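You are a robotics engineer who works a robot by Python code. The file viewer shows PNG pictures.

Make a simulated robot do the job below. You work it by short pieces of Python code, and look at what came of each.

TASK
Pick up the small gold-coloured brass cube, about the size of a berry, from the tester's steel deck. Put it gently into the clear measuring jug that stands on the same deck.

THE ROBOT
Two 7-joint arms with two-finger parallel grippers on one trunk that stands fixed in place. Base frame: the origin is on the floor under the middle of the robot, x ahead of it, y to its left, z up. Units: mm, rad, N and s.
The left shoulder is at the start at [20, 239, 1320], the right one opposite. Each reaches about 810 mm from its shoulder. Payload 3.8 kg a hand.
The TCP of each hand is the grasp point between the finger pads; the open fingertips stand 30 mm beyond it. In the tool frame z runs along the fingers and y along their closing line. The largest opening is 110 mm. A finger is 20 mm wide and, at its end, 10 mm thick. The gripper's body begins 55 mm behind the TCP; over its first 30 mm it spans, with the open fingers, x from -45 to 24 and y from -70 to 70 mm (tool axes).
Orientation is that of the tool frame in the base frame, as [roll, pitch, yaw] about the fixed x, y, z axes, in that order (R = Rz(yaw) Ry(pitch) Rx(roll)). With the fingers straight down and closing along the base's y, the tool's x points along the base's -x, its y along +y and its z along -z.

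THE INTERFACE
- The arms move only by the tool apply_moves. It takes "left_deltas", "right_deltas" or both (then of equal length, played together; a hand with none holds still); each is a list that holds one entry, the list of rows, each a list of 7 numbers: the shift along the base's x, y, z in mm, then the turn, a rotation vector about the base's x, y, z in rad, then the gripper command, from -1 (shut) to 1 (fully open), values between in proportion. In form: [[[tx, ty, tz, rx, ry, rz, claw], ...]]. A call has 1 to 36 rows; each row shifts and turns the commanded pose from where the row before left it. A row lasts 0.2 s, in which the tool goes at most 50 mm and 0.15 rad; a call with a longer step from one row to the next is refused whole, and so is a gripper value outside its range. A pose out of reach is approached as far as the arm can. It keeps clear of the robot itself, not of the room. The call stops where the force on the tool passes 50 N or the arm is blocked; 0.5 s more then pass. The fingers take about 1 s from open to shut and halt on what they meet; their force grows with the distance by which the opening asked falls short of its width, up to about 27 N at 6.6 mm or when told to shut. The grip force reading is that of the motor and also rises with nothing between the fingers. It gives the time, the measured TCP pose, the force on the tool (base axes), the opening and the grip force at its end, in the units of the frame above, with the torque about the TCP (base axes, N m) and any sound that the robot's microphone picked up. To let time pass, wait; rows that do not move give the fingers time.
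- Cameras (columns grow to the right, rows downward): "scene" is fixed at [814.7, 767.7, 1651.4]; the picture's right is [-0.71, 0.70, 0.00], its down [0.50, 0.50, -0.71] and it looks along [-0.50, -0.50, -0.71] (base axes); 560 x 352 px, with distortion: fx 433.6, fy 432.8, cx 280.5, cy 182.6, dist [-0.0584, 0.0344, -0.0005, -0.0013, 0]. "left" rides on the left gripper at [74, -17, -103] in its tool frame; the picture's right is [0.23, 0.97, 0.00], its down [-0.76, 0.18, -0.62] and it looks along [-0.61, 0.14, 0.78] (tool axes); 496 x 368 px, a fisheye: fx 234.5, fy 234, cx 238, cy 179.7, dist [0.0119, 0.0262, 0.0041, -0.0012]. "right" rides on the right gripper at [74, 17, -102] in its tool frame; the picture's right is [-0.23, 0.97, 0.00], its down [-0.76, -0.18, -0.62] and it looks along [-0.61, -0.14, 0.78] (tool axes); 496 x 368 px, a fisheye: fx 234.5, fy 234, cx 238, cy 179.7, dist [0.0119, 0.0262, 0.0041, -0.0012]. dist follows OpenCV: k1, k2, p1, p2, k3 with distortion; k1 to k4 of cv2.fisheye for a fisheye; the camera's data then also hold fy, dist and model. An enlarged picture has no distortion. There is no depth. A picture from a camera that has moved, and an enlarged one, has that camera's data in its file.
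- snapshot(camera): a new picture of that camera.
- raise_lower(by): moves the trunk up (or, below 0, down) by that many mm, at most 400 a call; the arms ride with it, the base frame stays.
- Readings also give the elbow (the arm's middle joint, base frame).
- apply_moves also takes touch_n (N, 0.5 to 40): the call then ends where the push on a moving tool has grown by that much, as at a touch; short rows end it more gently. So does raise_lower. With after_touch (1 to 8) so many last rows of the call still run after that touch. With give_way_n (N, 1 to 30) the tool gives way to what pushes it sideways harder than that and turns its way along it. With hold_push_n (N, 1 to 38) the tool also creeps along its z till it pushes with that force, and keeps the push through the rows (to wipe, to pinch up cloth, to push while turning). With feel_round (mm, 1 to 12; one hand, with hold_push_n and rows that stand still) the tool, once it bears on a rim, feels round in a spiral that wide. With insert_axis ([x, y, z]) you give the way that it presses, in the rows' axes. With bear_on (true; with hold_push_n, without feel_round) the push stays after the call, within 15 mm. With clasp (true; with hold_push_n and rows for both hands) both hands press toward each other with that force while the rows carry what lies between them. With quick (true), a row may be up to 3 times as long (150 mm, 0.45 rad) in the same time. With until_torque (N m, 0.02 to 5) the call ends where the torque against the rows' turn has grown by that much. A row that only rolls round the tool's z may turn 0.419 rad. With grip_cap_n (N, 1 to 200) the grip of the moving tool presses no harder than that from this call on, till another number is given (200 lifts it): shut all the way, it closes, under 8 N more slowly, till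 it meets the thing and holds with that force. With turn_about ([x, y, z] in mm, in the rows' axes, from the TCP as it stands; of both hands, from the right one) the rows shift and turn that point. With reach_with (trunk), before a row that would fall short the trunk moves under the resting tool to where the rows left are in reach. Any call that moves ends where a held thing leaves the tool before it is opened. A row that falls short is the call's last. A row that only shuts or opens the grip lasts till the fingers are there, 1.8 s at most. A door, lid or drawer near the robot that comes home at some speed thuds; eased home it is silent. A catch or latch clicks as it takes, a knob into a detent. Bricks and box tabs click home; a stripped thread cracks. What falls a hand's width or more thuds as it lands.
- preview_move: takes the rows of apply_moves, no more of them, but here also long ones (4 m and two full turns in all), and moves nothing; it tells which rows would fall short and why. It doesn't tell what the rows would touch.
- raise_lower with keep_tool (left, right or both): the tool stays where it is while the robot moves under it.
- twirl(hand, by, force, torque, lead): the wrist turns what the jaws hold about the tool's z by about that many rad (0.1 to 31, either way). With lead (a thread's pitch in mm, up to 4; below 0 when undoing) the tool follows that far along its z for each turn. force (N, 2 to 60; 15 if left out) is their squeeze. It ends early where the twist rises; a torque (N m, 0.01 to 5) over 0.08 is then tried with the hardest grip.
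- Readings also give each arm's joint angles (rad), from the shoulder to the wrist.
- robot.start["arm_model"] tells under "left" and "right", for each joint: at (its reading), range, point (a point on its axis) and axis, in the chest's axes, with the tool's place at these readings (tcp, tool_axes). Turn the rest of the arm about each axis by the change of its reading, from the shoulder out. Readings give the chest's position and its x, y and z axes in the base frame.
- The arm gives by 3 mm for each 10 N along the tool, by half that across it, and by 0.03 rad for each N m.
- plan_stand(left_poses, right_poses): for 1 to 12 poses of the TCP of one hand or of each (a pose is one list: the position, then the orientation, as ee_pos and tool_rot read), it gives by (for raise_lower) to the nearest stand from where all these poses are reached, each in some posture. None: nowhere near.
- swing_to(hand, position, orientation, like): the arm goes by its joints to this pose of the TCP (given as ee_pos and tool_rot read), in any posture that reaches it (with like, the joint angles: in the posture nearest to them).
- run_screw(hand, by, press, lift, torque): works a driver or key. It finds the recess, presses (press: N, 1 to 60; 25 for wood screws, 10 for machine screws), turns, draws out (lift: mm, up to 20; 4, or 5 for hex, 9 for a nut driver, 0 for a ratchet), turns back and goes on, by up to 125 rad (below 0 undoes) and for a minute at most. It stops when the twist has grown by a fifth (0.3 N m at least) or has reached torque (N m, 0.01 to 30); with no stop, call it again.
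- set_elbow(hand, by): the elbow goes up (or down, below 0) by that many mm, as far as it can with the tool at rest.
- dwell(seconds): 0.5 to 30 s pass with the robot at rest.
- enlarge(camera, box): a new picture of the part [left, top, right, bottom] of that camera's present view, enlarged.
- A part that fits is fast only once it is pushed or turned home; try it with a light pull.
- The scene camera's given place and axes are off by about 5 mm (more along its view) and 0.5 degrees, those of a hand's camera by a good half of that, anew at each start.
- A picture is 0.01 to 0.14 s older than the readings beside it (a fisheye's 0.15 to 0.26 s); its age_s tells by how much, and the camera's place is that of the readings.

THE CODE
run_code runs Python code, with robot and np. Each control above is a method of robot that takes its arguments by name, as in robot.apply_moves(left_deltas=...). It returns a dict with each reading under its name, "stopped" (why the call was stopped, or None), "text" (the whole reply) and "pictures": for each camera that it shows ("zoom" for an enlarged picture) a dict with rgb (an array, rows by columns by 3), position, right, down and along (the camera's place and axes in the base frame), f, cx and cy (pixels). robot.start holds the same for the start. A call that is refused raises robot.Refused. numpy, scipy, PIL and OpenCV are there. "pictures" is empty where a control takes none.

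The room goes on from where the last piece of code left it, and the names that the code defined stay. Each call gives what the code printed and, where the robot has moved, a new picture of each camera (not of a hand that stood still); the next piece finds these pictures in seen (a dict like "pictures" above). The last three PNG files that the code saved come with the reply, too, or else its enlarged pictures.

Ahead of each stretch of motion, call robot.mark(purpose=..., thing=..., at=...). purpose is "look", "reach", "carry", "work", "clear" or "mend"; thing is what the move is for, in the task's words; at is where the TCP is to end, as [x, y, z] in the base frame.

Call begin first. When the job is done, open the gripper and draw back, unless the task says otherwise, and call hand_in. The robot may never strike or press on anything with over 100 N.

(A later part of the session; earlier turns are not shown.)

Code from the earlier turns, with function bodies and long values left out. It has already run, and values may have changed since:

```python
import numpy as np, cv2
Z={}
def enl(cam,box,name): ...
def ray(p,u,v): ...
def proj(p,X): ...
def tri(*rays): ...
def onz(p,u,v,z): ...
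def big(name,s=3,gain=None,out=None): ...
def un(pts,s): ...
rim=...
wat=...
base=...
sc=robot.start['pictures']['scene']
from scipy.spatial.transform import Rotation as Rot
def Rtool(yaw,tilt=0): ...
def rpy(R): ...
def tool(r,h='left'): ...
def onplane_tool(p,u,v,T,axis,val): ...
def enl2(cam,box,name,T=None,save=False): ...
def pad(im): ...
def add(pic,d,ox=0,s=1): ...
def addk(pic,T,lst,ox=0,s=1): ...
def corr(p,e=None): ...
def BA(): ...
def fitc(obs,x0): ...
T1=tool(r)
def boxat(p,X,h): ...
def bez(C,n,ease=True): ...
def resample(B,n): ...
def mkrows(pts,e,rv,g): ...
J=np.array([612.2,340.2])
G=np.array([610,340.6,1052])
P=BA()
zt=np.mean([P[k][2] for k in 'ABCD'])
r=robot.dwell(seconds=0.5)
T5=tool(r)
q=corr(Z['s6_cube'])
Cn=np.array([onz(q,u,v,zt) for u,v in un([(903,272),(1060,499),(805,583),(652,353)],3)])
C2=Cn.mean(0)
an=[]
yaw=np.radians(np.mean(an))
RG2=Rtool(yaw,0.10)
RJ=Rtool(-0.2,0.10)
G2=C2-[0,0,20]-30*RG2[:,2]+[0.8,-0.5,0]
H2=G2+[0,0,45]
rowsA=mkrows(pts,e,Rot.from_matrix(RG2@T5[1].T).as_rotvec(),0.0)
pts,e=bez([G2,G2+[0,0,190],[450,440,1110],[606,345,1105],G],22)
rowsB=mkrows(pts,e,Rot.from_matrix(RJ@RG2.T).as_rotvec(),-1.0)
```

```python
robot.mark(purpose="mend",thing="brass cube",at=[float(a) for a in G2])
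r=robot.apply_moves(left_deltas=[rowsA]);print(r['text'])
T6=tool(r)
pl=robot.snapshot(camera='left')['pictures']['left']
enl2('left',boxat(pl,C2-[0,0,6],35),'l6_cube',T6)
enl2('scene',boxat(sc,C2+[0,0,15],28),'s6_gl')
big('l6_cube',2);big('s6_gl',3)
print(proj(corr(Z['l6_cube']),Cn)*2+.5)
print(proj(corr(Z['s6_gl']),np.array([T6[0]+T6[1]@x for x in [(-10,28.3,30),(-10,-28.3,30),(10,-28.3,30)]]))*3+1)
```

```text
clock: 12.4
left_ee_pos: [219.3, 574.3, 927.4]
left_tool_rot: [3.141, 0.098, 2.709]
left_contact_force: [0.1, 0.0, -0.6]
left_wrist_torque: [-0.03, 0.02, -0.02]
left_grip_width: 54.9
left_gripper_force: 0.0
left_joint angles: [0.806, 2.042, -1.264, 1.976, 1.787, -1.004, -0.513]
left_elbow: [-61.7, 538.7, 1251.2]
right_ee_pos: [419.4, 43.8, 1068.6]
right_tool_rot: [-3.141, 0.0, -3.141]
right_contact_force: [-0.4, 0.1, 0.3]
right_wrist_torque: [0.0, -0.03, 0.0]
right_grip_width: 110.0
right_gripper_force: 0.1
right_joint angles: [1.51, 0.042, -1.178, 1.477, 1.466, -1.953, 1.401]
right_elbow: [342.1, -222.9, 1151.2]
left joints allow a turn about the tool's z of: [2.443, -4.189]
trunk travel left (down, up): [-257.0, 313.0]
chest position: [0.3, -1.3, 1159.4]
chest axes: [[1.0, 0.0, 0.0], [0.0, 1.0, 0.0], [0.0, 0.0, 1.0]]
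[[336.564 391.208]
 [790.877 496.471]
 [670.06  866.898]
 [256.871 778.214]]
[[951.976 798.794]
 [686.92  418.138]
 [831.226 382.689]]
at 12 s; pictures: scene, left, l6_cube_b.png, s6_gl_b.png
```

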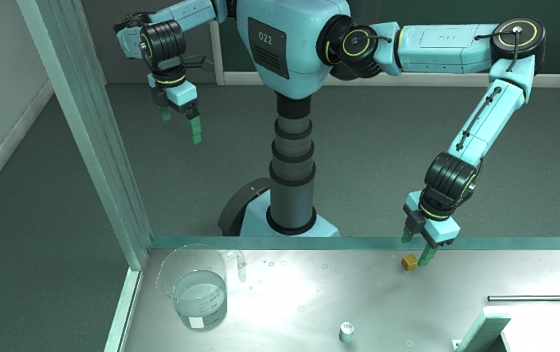

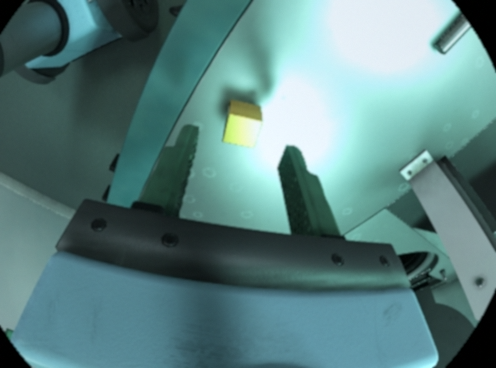

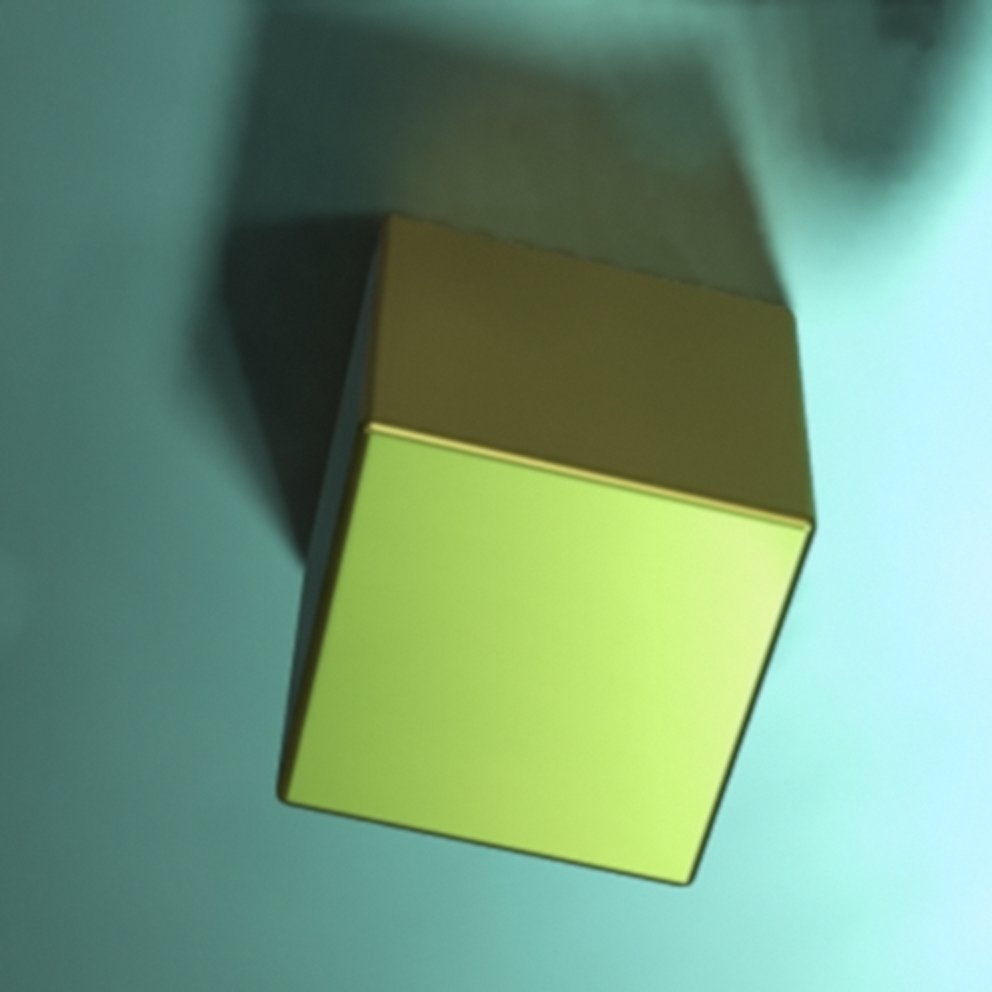

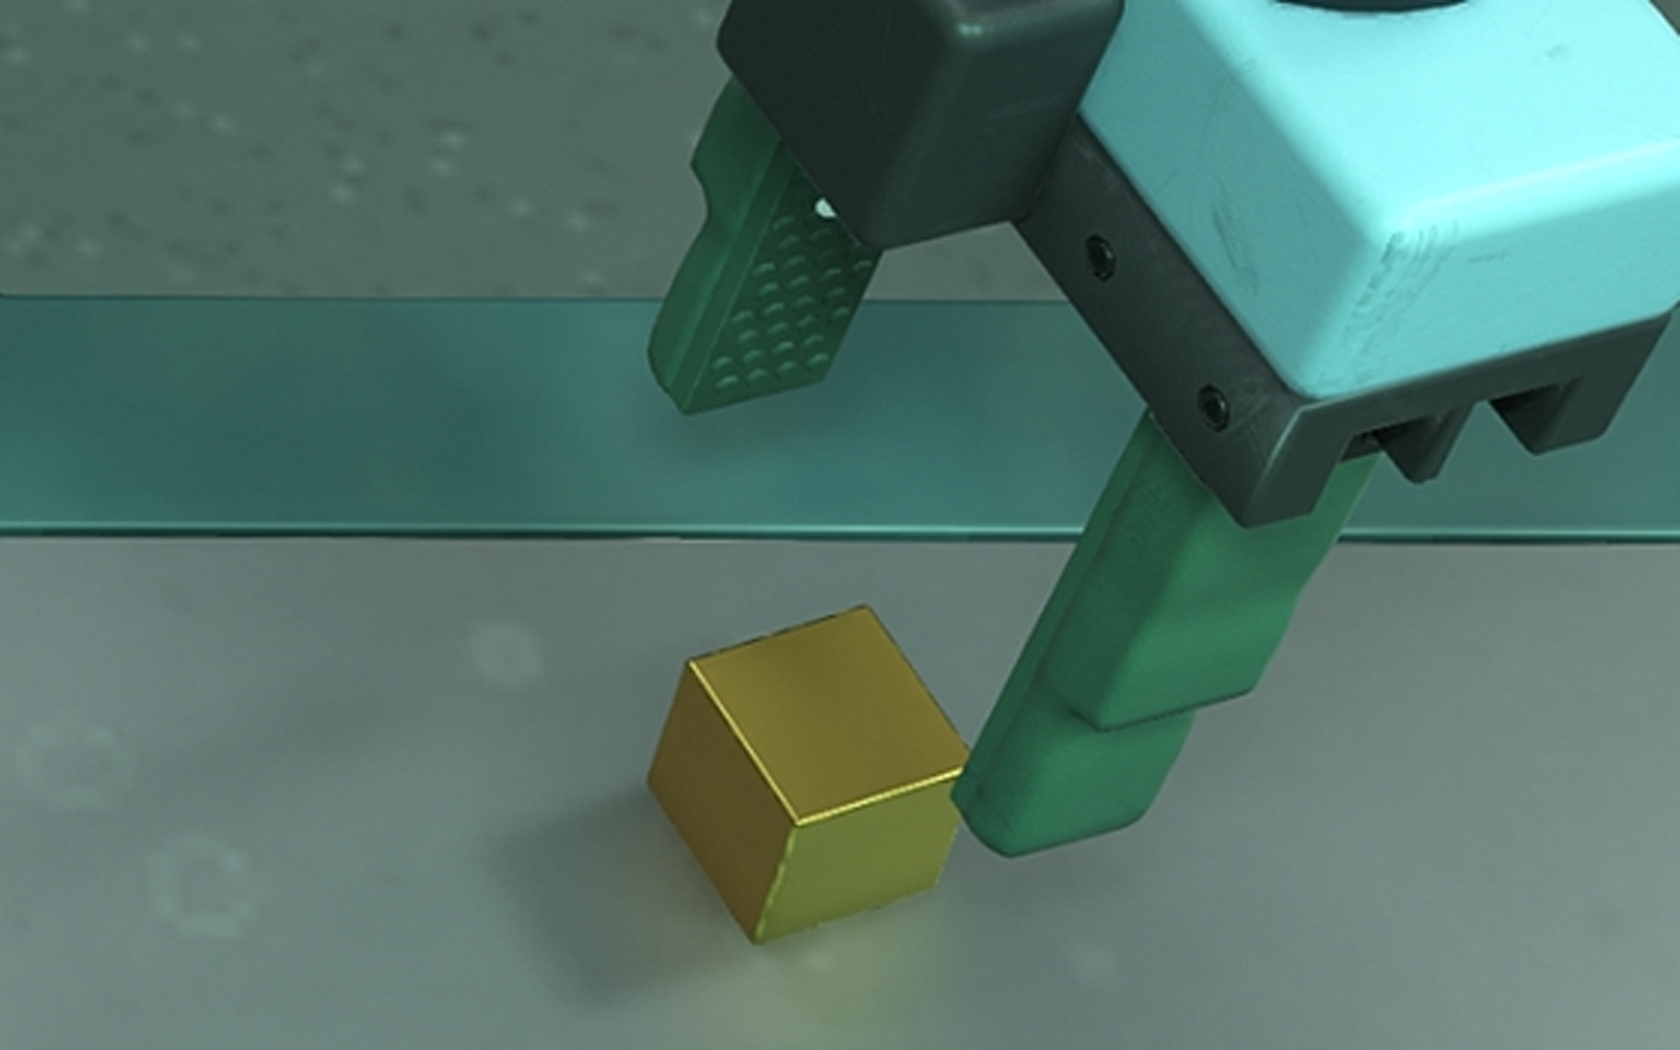

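```python
Cl=np.array([tri(ray(corr(Z['l6_cube']),*a),ray(corr(Z['s6_cube']),*b))[0] for a,b in zip(un([(365,428),(814,524),(691,885),(279,801)],2),un([(903,272),(1060,499),(805,583),(652,353)],3))]).mean(0)
print(Cl)
C3=np.array([*(0.7*Cl+0.3*C2)[:2],zt])
G2=C3-[0,0,10]-20*T6[1][:,2]
d=G2-T6[0];print(G2,d)
pts,e=bez([[0,0,0],d*[1,1,.5],d],6)
rows=mkrows(pts,e,[0,0,0],[0,-0.1,-0.2,-0.2,-0.2,-0.2])+[[0,0,0,0,0,0,-1.0]]
robot.mark(purpose="mend",thing="brass cube",at=[float(a) for a in G2])
r=robot.apply_moves(left_deltas=[rows]);print(r['text'])
T7=tool(r)
pl=robot.snapshot(camera='left')['pictures']['left']
bx7=boxat(pl,C3-[0,0,6],50)
enl2('left',bx7,'l7_cube',T7)
enl2('scene',boxat(sc,C3,28),'s7_gl')
big('l7_cube',2);big('s7_gl',2)
```

```text
[223.329 572.739 872.881]
[221.223 573.324 881.388] [  1.923  -0.976 -46.012]
clock: 14.3
left_ee_pos: [221.4, 572.0, 880.5]
left_tool_rot: [-3.141, 0.099, 2.708]
left_contact_force: [-0.5, 0.2, 0.7]
left_wrist_torque: [-0.01, 0.01, 0.03]
left_grip_width: 24.7
left_gripper_force: 27.6
left_joint angles: [0.766, 1.965, -1.346, 1.948, 1.717, -0.887, -0.476]
left_elbow: [-42.7, 547.7, 1233.8]
right_ee_pos: [419.3, 43.9, 1068.6]
right_tool_rot: [-3.141, 0.0, -3.141]
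right_contact_force: [-0.3, 0.0, 0.1]
right_wrist_torque: [0.05, -0.01, 0.02]
right_grip_width: 110.0
right_gripper_force: 0.0
right_joint angles: [1.51, 0.042, -1.178, 1.477, 1.466, -1.953, 1.401]
right_elbow: [342.1, -222.9, 1151.2]
left joints allow a turn about the tool's z of: [2.443, -3.491]
trunk travel left (down, up): [-257.0, 313.0]
chest position: [0.3, -1.3, 1159.4]
chest axes: [[1.0, 0.0, 0.0], [0.0, 1.0, 0.0], [0.0, 0.0, 1.0]]
at 14 s; pictures: scene, left, l7_cube_b.png, s7_gl_b.png
```

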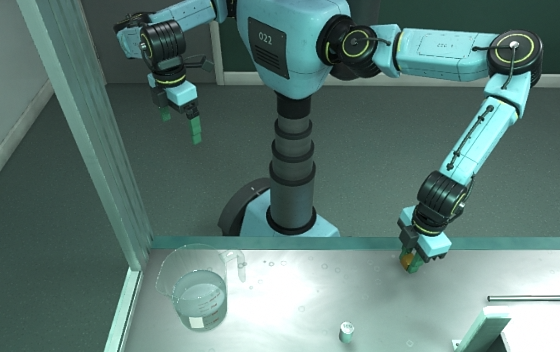

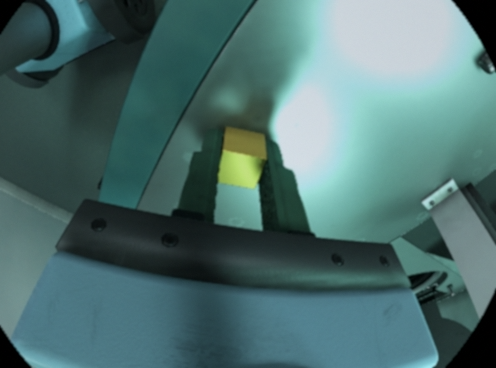

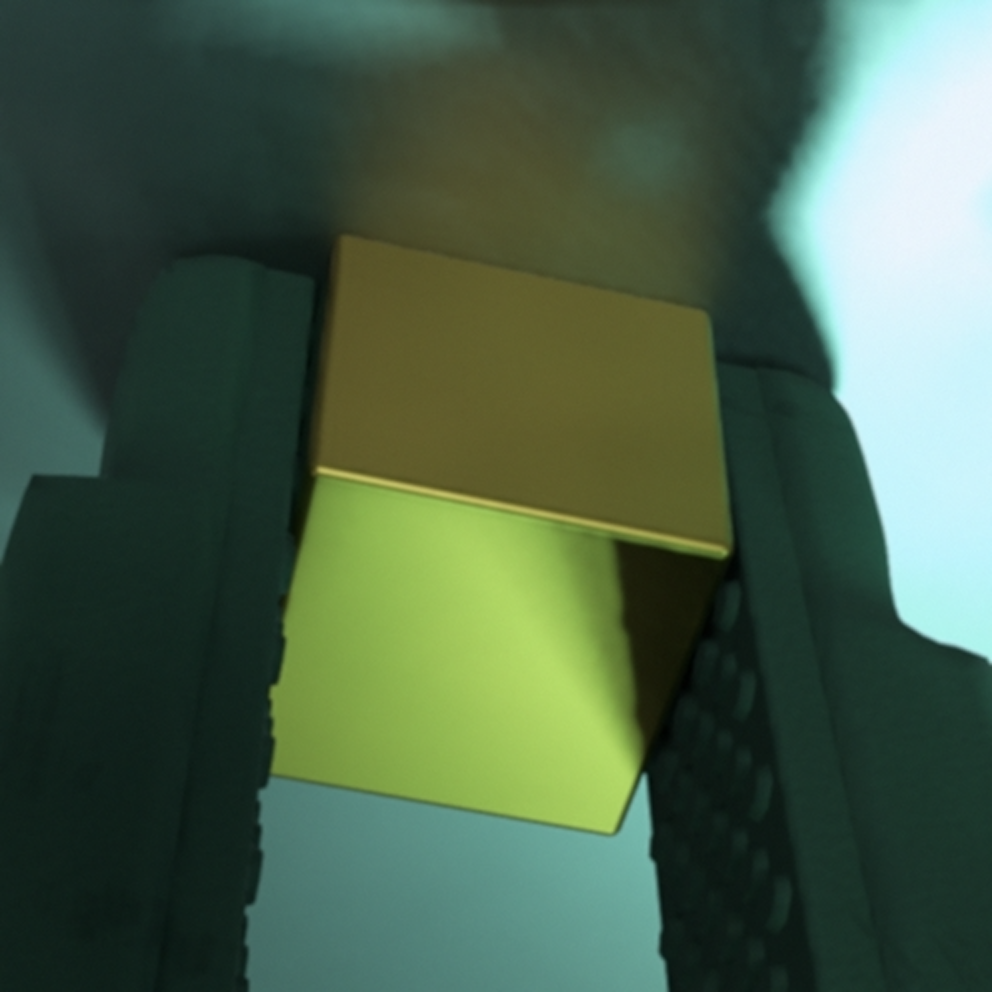

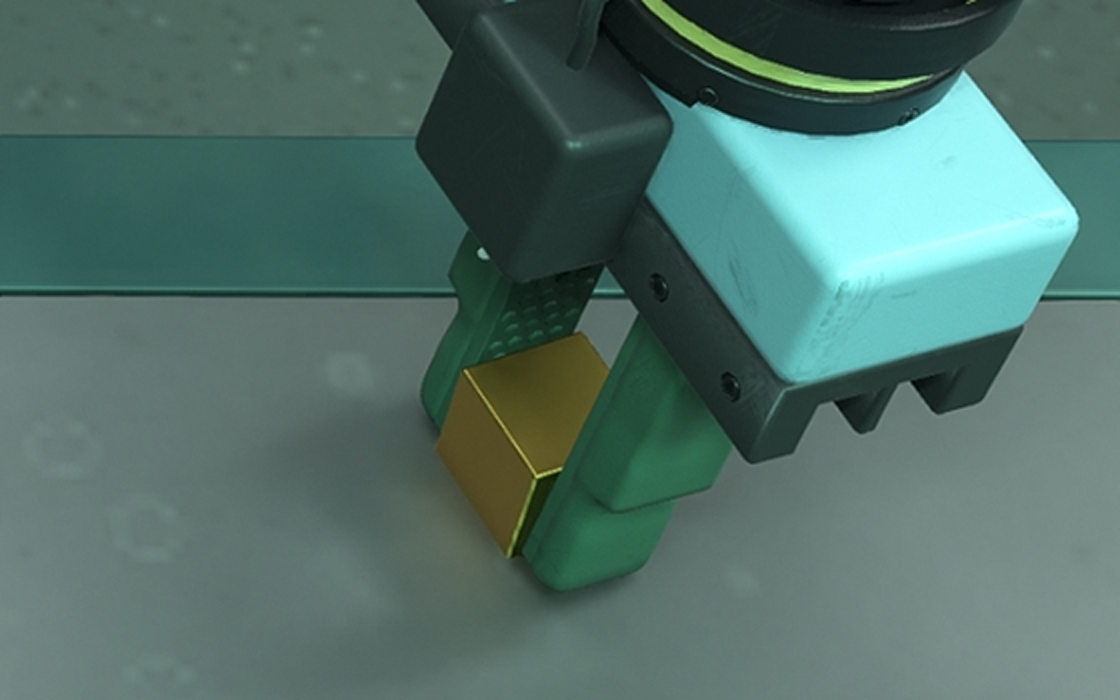

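```python
M=np.array([245,565,925.])
pts,e=bez([T7[0],T7[0]+[0,0,30],M],6)
robot.mark(purpose="carry",thing="brass cube",at=[610,340.6,945])
r=robot.apply_moves(left_deltas=[mkrows(pts,e,[0,0,0],-1.0)]);print(r['text'])
T8=tool(r)
enl2('left',bx7,'l8_cube',T8);big('l8_cube',2)
```

```text
clock: 15.9
left_ee_pos: [247.8, 563.0, 925.7]
left_tool_rot: [-3.139, 0.099, 2.708]
left_contact_force: [0.2, 0.0, -1.0]
left_wrist_torque: [-0.02, 0.01, 0.01]
left_grip_width: 24.5
left_gripper_force: 26.3
left_joint angles: [0.785, 1.963, -1.194, 1.953, 1.754, -1.044, -0.442]
left_elbow: [-39.5, 546.7, 1235.4]
right_ee_pos: [419.4, 44.0, 1068.6]
right_tool_rot: [-3.141, 0.0, -3.141]
right_contact_force: [-0.2, -0.6, 0.1]
right_wrist_torque: [0.01, 0.02, -0.03]
right_grip_width: 110.0
right_gripper_force: 0.0
right_joint angles: [1.51, 0.042, -1.178, 1.477, 1.466, -1.953, 1.401]
right_elbow: [342.1, -222.9, 1151.2]
left joints allow a turn about the tool's z of: [2.443, -3.491]
trunk travel left (down, up): [-257.0, 313.0]
chest position: [0.4, -1.2, 1159.4]
chest axes: [[1.0, 0.0, -0.0001], [0.0, 1.0, -0.0001], [0.0001, 0.0001, 1.0]]
at 16 s; pictures: scene, left, l8_cube_b.png
```

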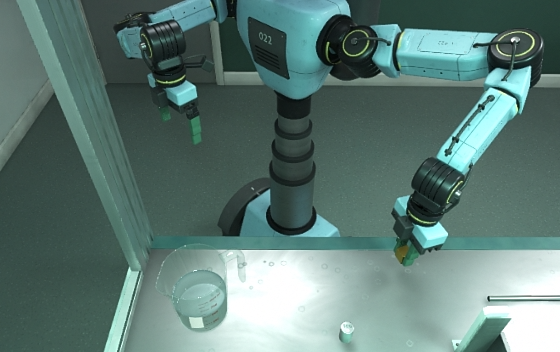

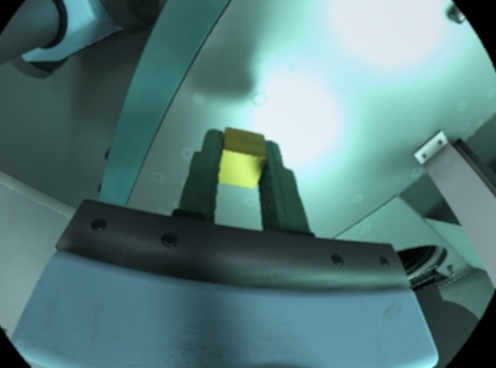

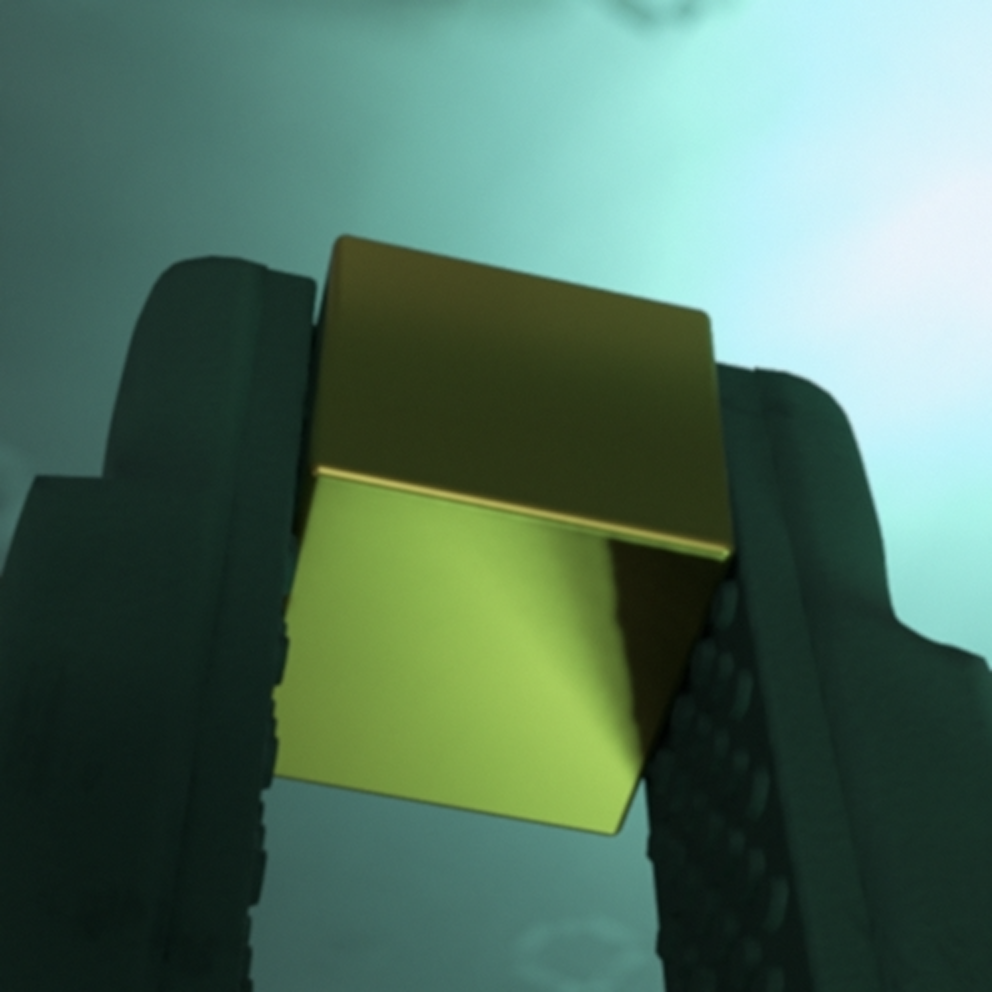

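```python
G=np.array([610,340.8,1047])
pts,e=bez([T8[0],[370,510,1000],[490,430,1090],[604,344,1085],G],24)
rows=mkrows(pts,e,Rot.from_matrix(RJ@T8[1].T).as_rotvec(),-1.0)
ok=True
for p_,row in zip(pts[1:],rows):
    dist=np.hypot(*(p_[:2]-J))
    if 25<dist<150 and p_[2]-34-993<20: ok=False;print(p_,dist)
t=robot.preview_move(left_deltas=[rows+[[0,0,-103,0,0,0,-1]]])['text'];print(t,ok)
if ok and t.startswith('every row'):
    robot.mark(purpose="carry",thing="brass cube",at=[610,340.6,945])
    r=robot.apply_moves(left_deltas=[rows]);print(r['text'])
    T9=tool(r)
    pl=robot.snapshot(camera='left')['pictures']['left']
    enl2('left',boxat(pl,[612,340,975],100),'l9_jug',T9)
    enl2('scene',[135,195,275,340],'s9_jug')
    big('l9_jug',2.5,3);big('s9_jug',3,2)
```

```text
every row is in reach True
clock: 21.1
left_ee_pos: [608.5, 342.0, 1044.6]
left_tool_rot: [3.139, 0.096, 2.943]
left_contact_force: [1.4, 0.0, -0.3]
left_wrist_torque: [0.01, 0.02, 0.0]
left_grip_width: 24.5
left_gripper_force: 27.1
left_joint angles: [1.511, 0.572, -1.103, 0.888, 1.237, -1.777, 0.058]
left_elbow: [309.3, 390.8, 1153.3]
right_ee_pos: [419.5, 43.9, 1068.6]
right_tool_rot: [-3.141, 0.0, -3.141]
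right_contact_force: [-0.5, 0.3, -0.3]
right_wrist_torque: [-0.04, 0.01, -0.01]
right_grip_width: 110.0
right_gripper_force: 0.1
right_joint angles: [1.511, 0.042, -1.176, 1.475, 1.468, -1.955, 1.401]
right_elbow: [342.1, -222.9, 1151.2]
left joints allow a turn about the tool's z of: [2.967, -2.967]
trunk travel left (down, up): [-257.0, 313.0]
chest position: [0.3, 1.0, 1158.4]
chest axes: [[1.0, 0.0, -0.0002], [0.0, 1.0, 0.0], [0.0002, 0.0, 1.0]]
at 21 s; pictures: scene, left, l9_jug_b.png, s9_jug_b.png
```

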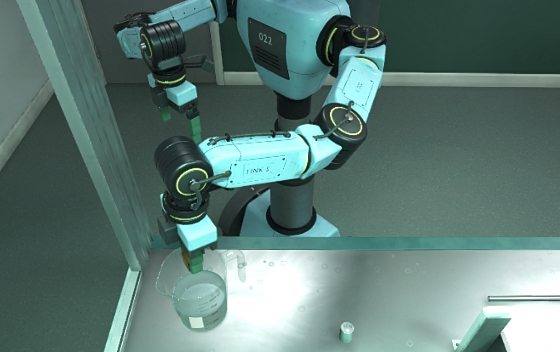

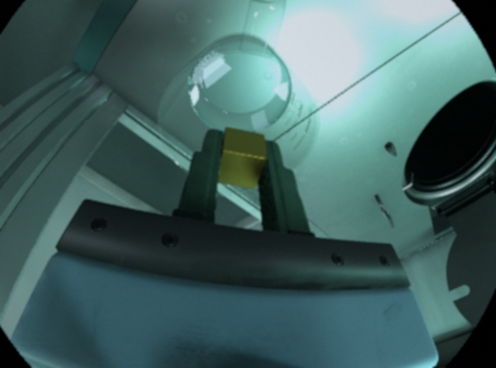

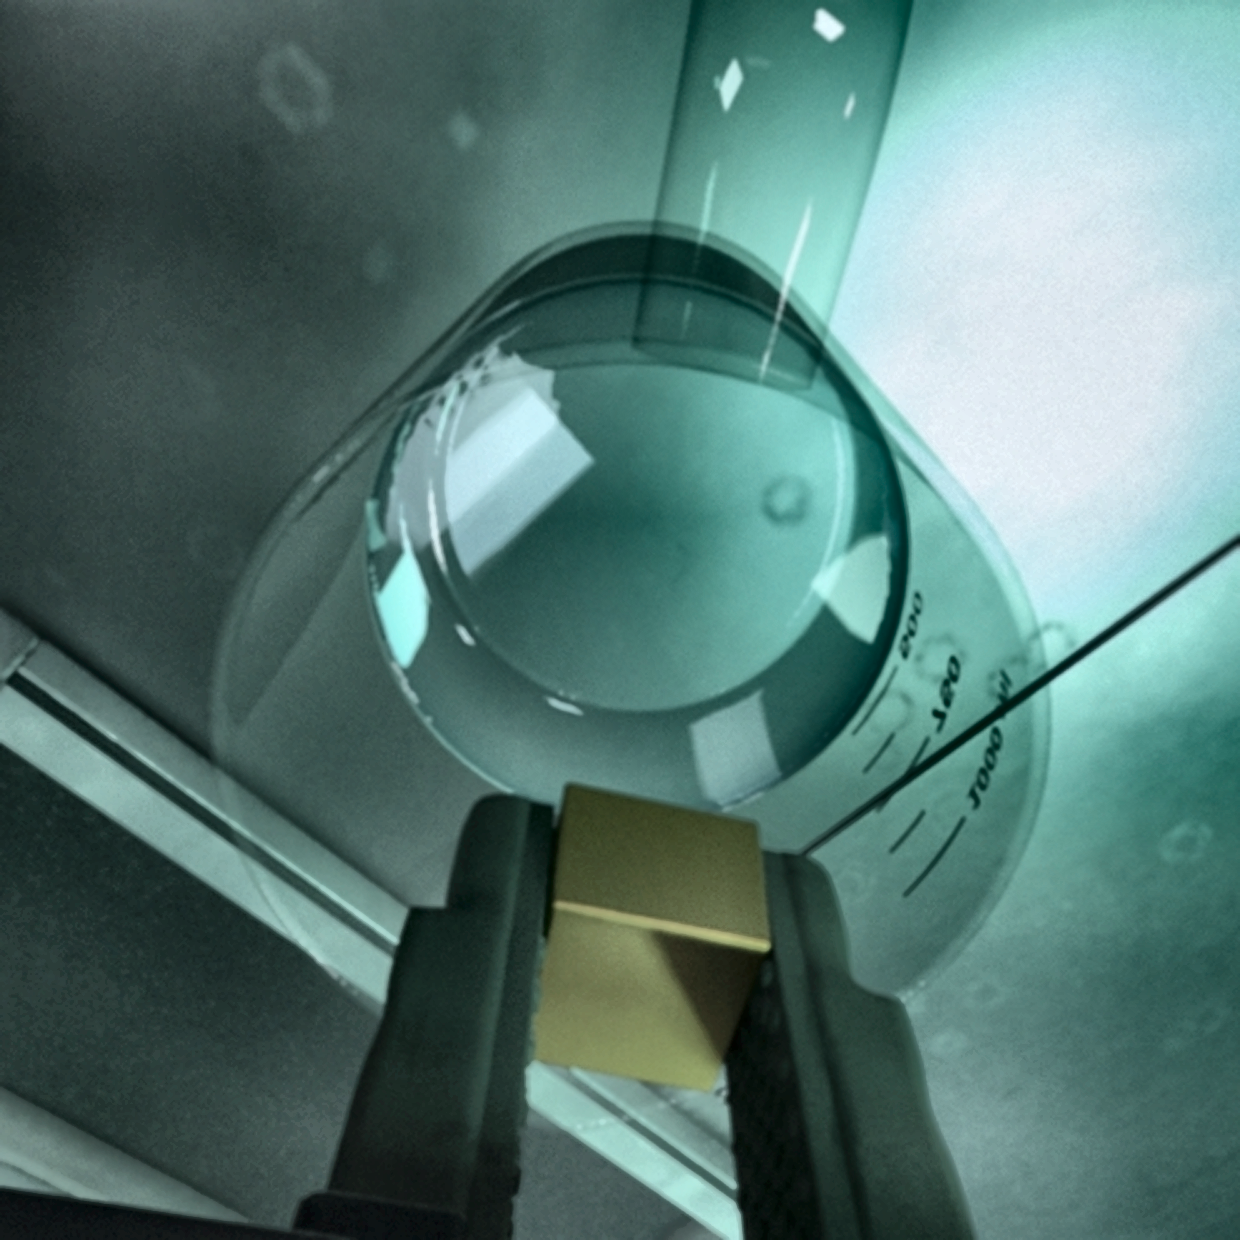

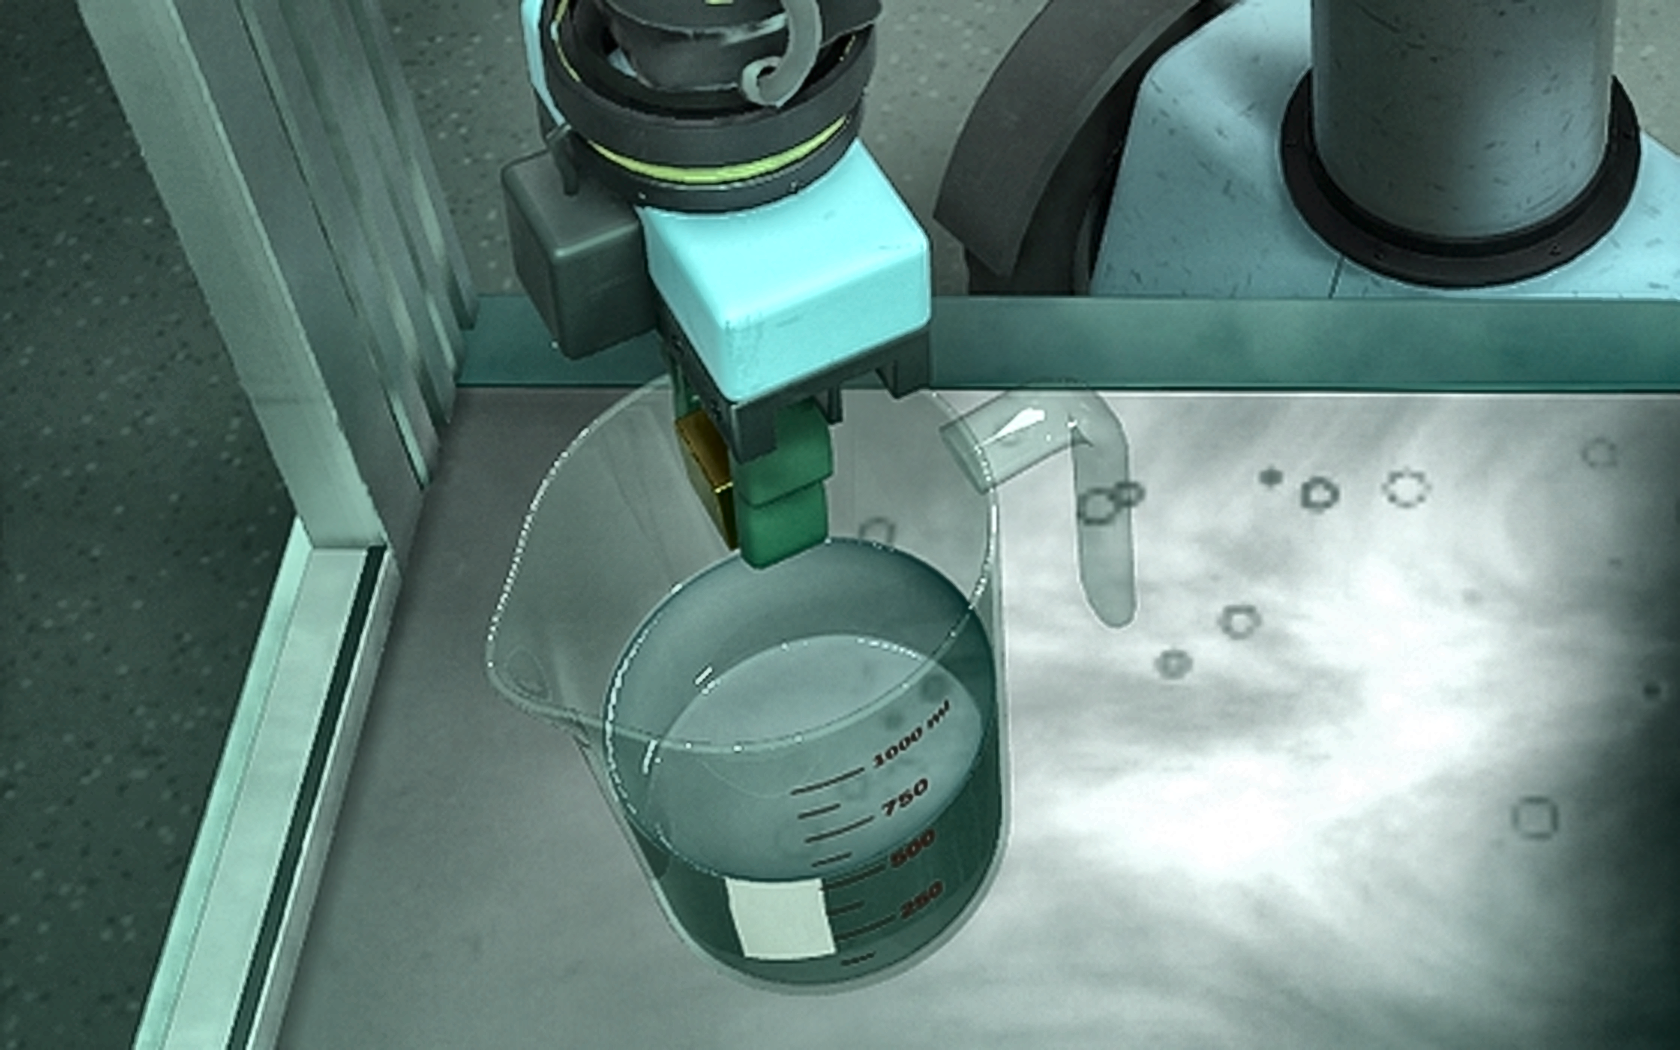

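```python
add('l9_jug',dict(m1=(905,896),m2=(891,852),m3=(877,810),m4=(964,818)),0,2.5)
P=BA()
rim2={'s_jug':rim['s_jug'],'l9_jug':un([(600,352),(750,365),(930,468),(1010,580),(1043,720),(1015,860),(950,955),(217,720),(237,600),(310,485),(235,840),(300,940)],2.5)}
print(*fitc(rim2,[612,340,990,59]))
print(*fitc({'s_jug':wat['s_jug'],'l9_jug':un([(365,540),(400,420),(520,300),(640,279),(780,322),(880,430),(909,560),(860,705),(780,782),(480,772),(400,670)],2.5)},[612,340,914,52]))
print(*fitc({**rim,**rim2},[612,340,990,59]))
# body corners seen in corrected cameras
print('rail',[onplane_tool(corr(Z['s1_gl']),*un([q_],3)[0],T1,0,x_).round(1) for q_,x_ in [((1163,462),-22),((1455,250),22),((703,330),-45),((652,310),-36)]])
for x in [(22,53,-55),(22,-53,-55),(-22,53,-55),(-45,0,-55),(74,-17,-90)]:
    print(x,(T9[1]@x).round(1))
```

```text
scene [ 3.383 -2.75   4.217] [ 8.166 -3.264 -1.055]
left [ 0.397 -2.664  0.448] [ 6.595 -7.537 -0.604]
right [-0.305 -0.422 -6.337] [ 2.827 -8.481  0.198]
rms 0.4522070766985364 max 2.154966840082892
A [340.7 611.9 871.2]
B [345.5 636.  870.8]
C [369.4 631.2 871.4]
D [364.5 607.3 871.2]
E [364.5 607.2 846.7]
cd [455.8 584.5 886.7]
dot [361.  620.4 871.6]
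m1 [643.4 390.  968. ]
m2 [643.  389.3 954.9]
m3 [642.4 388.5 941.3]
m4 [626.7 396.9 968.2]
[612.823 339.84  991.756  58.811] [ 0.1  0.5  0.4  0.3  0.8  0.5  0.4  0.6  0.3  0.3 -0.6 -0.2 -0.4 -0.5
 -0.4 -0.2 -0.6 -0.5 -0.4 -0.7  0.5 -0.2]
[612.499 339.795 914.491  51.992] [-1.   1.2  1.   0.3 -0.9 -0.1  0.4  0.9 -0.6  0.2  1.3 -0.7  0.3 -0.2
  0.3 -0.5 -0.6 -0.1  0.1 -0.2 -0.2  0.  -1.1]
[612.715 340.11  992.02   59.017] [-0.1  0.3  0.1 -0.1  0.4  0.1 -0.1  0.2  0.1  0.1  0.8  0.4  0.4  0.7
  0.9 -0.2  0.6  0.6  0.6 -0.1  0.4  0.6  0.1  0.4  1.2  0.6 -0.4 -0.9
 -0.8 -0.6 -0.8 -1.  -1.  -0.8 -1.2 -0.5 -0.5 -0.8  0.4 -0.3]
rail [array([-22.,  55., -55.]), array([ 22. ,  55.8, -55.7]), array([-45. ,  15.3, -61.3]), array([-36. ,   1. , -49.2])]
(22, 53, -55) [-16.2  57.2  52.8]
(22, -53, -55) [-37.1 -46.7  52.5]
(-22, 53, -55) [26.7 48.5 57. ]
(-45, 0, -55) [38.7 -7.9 59.1]
(74, -17, -90) [-84.1  -0.7  82.4]
at 21 s; pictures: none, as the robot has not moved
```

```python
robot.mark(purpose="carry",thing="brass cube",at=[611,340.3,944.5])
Ga=np.array([611,340.3,960.])
pts,e=bez([T9[0],[611,340.3,1000],Ga],8)
r=robot.apply_moves(left_deltas=[mkrows(pts,e,[0,0,0],-1.0)]);print(r['left_ee_pos'],r['left_contact_force'],r['stopped'])
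if not r['stopped']:
    d=np.array([611,340.3,944.5])-np.array(r['left_ee_pos'])
    r=robot.apply_moves(left_deltas=[[[float(a) for a in d/4]+[0,0,0,-1.0]]*4],touch_n=3);print(r['text'])
T10=tool(r)
pl=robot.snapshot(camera='left')['pictures']['left']
enl2('left',[130,50,350,250],'l10',T10)
enl2('scene',[140,225,270,345],'s10')
big('l10',2,3);big('s10',3,2)
```

```text
[611.4, 341.2, 960.0] [0.0, 0.5, -1.3] None
clock: 24.1
left_ee_pos: [610.1, 340.0, 947.1]
left_tool_rot: [3.138, 0.094, 2.946]
left_contact_force: [-0.1, 0.2, -1.4]
left_wrist_torque: [0.0, -0.01, 0.01]
left_grip_width: 24.5
left_gripper_force: 27.0
left_joint angles: [1.34, 0.585, -1.131, 0.918, 1.216, -1.6, 0.073]
left_elbow: [298.6, 392.2, 1109.3]
right_ee_pos: [419.4, 43.9, 1068.5]
right_tool_rot: [-3.141, 0.0, -3.141]
right_contact_force: [0.5, -0.5, 0.1]
right_wrist_torque: [0.0, 0.02, 0.01]
right_grip_width: 110.0
right_gripper_force: 0.0
right_joint angles: [1.508, 0.042, -1.178, 1.477, 1.466, -1.951, 1.401]
right_elbow: [346.1, -223.3, 1150.1]
left joints allow a turn about the tool's z of: [2.967, -2.967]
trunk travel left (down, up): [-257.0, 313.0]
chest position: [0.2, 0.5, 1159.7]
chest axes: [[1.0, 0.0, -0.0001], [0.0, 1.0, -0.0001], [0.0001, 0.0001, 1.0]]
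at 24 s; pictures: scene, left, l10_b.png, s10_b.png
```

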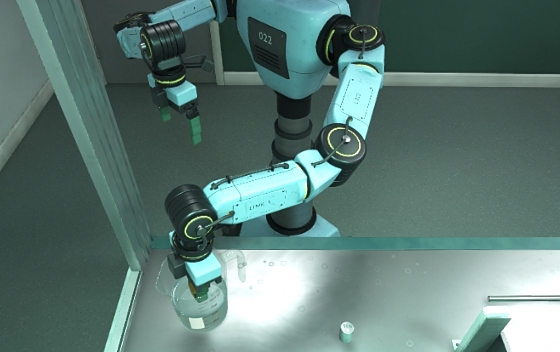

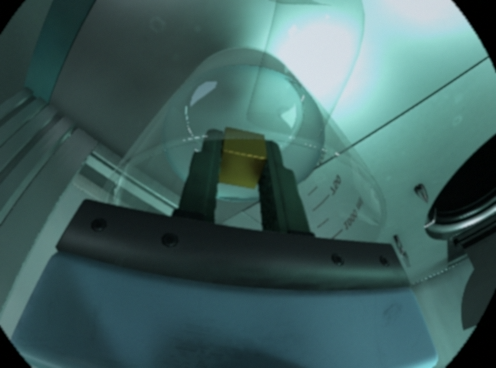

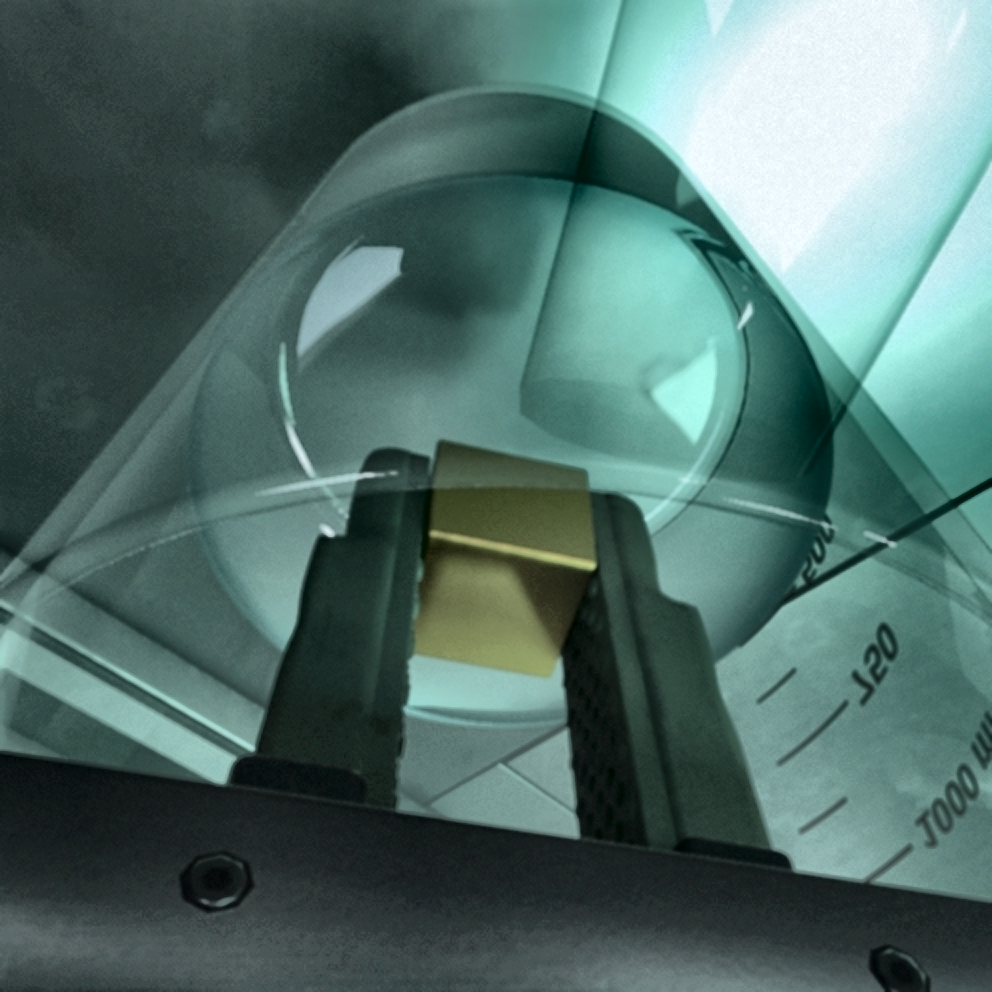

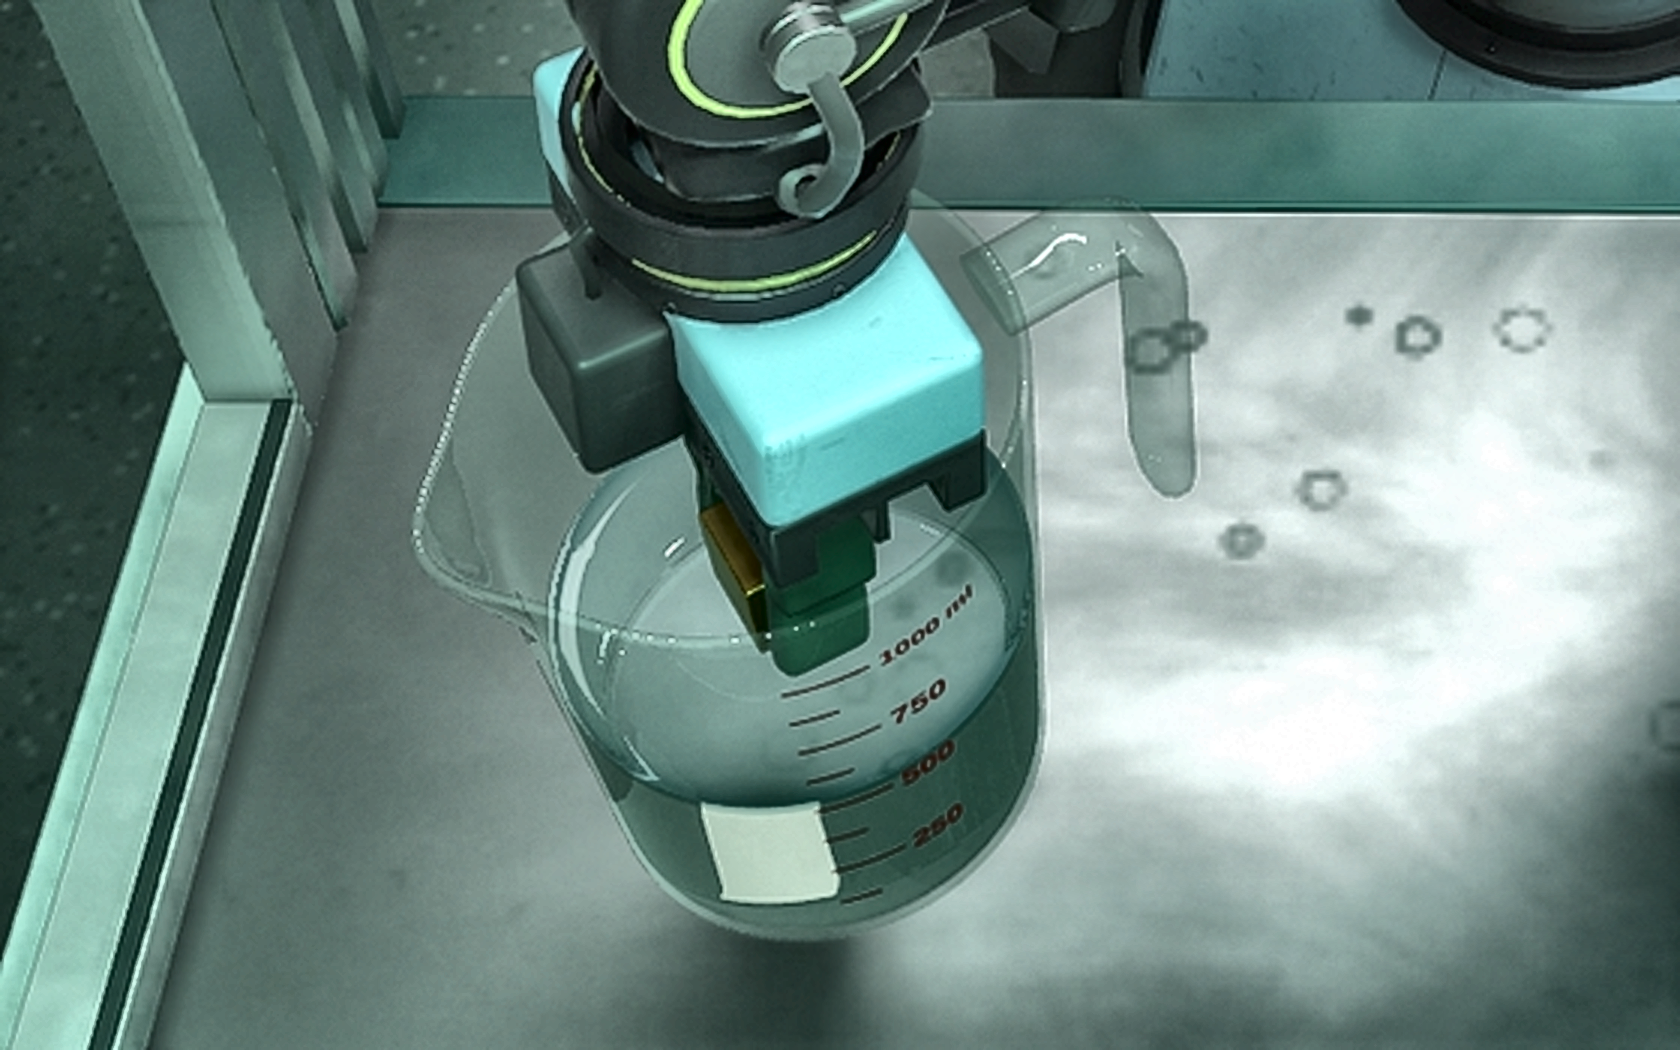

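```python
r=robot.apply_moves(left_deltas=[[[0,0,-3,0,0,0,-1.0]]],touch_n=3);print(r['left_ee_pos'],r['left_contact_force'],r['stopped'])
robot.mark(purpose="clear",thing="brass cube",at=[float(a) for a in r['left_ee_pos']])
r=robot.apply_moves(left_deltas=[[[0,0,0,0,0,0,-0.5],[0,0,0,0,0,0,-0.33]]]);print(r['text'])
T11=tool(r)
enl2('left',[130,50,350,250],'l11',T11)
enl2('scene',[140,225,270,345],'s11')
big('l11',2,2);big('s11',3,2)
```

```text
[611.0, 340.3, 941.8] [-0.5, -0.2, 0.6] None
clock: 25.4
left_ee_pos: [611.0, 340.2, 941.9]
left_tool_rot: [3.14, 0.094, 2.945]
left_contact_force: [-0.5, 0.5, 0.0]
left_mean force: [-0.26, -0.01, -0.12]
left_wrist_torque: [0.01, 0.02, -0.02]
left_grip_width: 37.0
left_gripper_force: 0.2
left_joint angles: [1.337, 0.579, -1.129, 0.904, 1.216, -1.593, 0.063]
left_elbow: [300.7, 395.5, 1107.6]
right_ee_pos: [419.3, 43.9, 1068.6]
right_tool_rot: [-3.141, 0.0, -3.141]
right_contact_force: [-0.1, 0.2, 0.3]
right_mean force: [0.25, 0.01, -0.21]
right_wrist_torque: [-0.03, 0.0, 0.01]
right_grip_width: 110.0
right_gripper_force: 0.2
right_joint angles: [1.508, 0.042, -1.178, 1.477, 1.466, -1.951, 1.401]
right_elbow: [346.1, -223.3, 1150.1]
left joints allow a turn about the tool's z of: [2.967, -2.967]
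trunk travel left (down, up): [-257.0, 313.0]
chest position: [0.1, 0.4, 1159.7]
chest axes: [[1.0, 0.0, 0.0], [0.0, 1.0, 0.0], [0.0, 0.0, 1.0]]
at 25 s; pictures: scene, left, l11_b.png, s11_b.png
```

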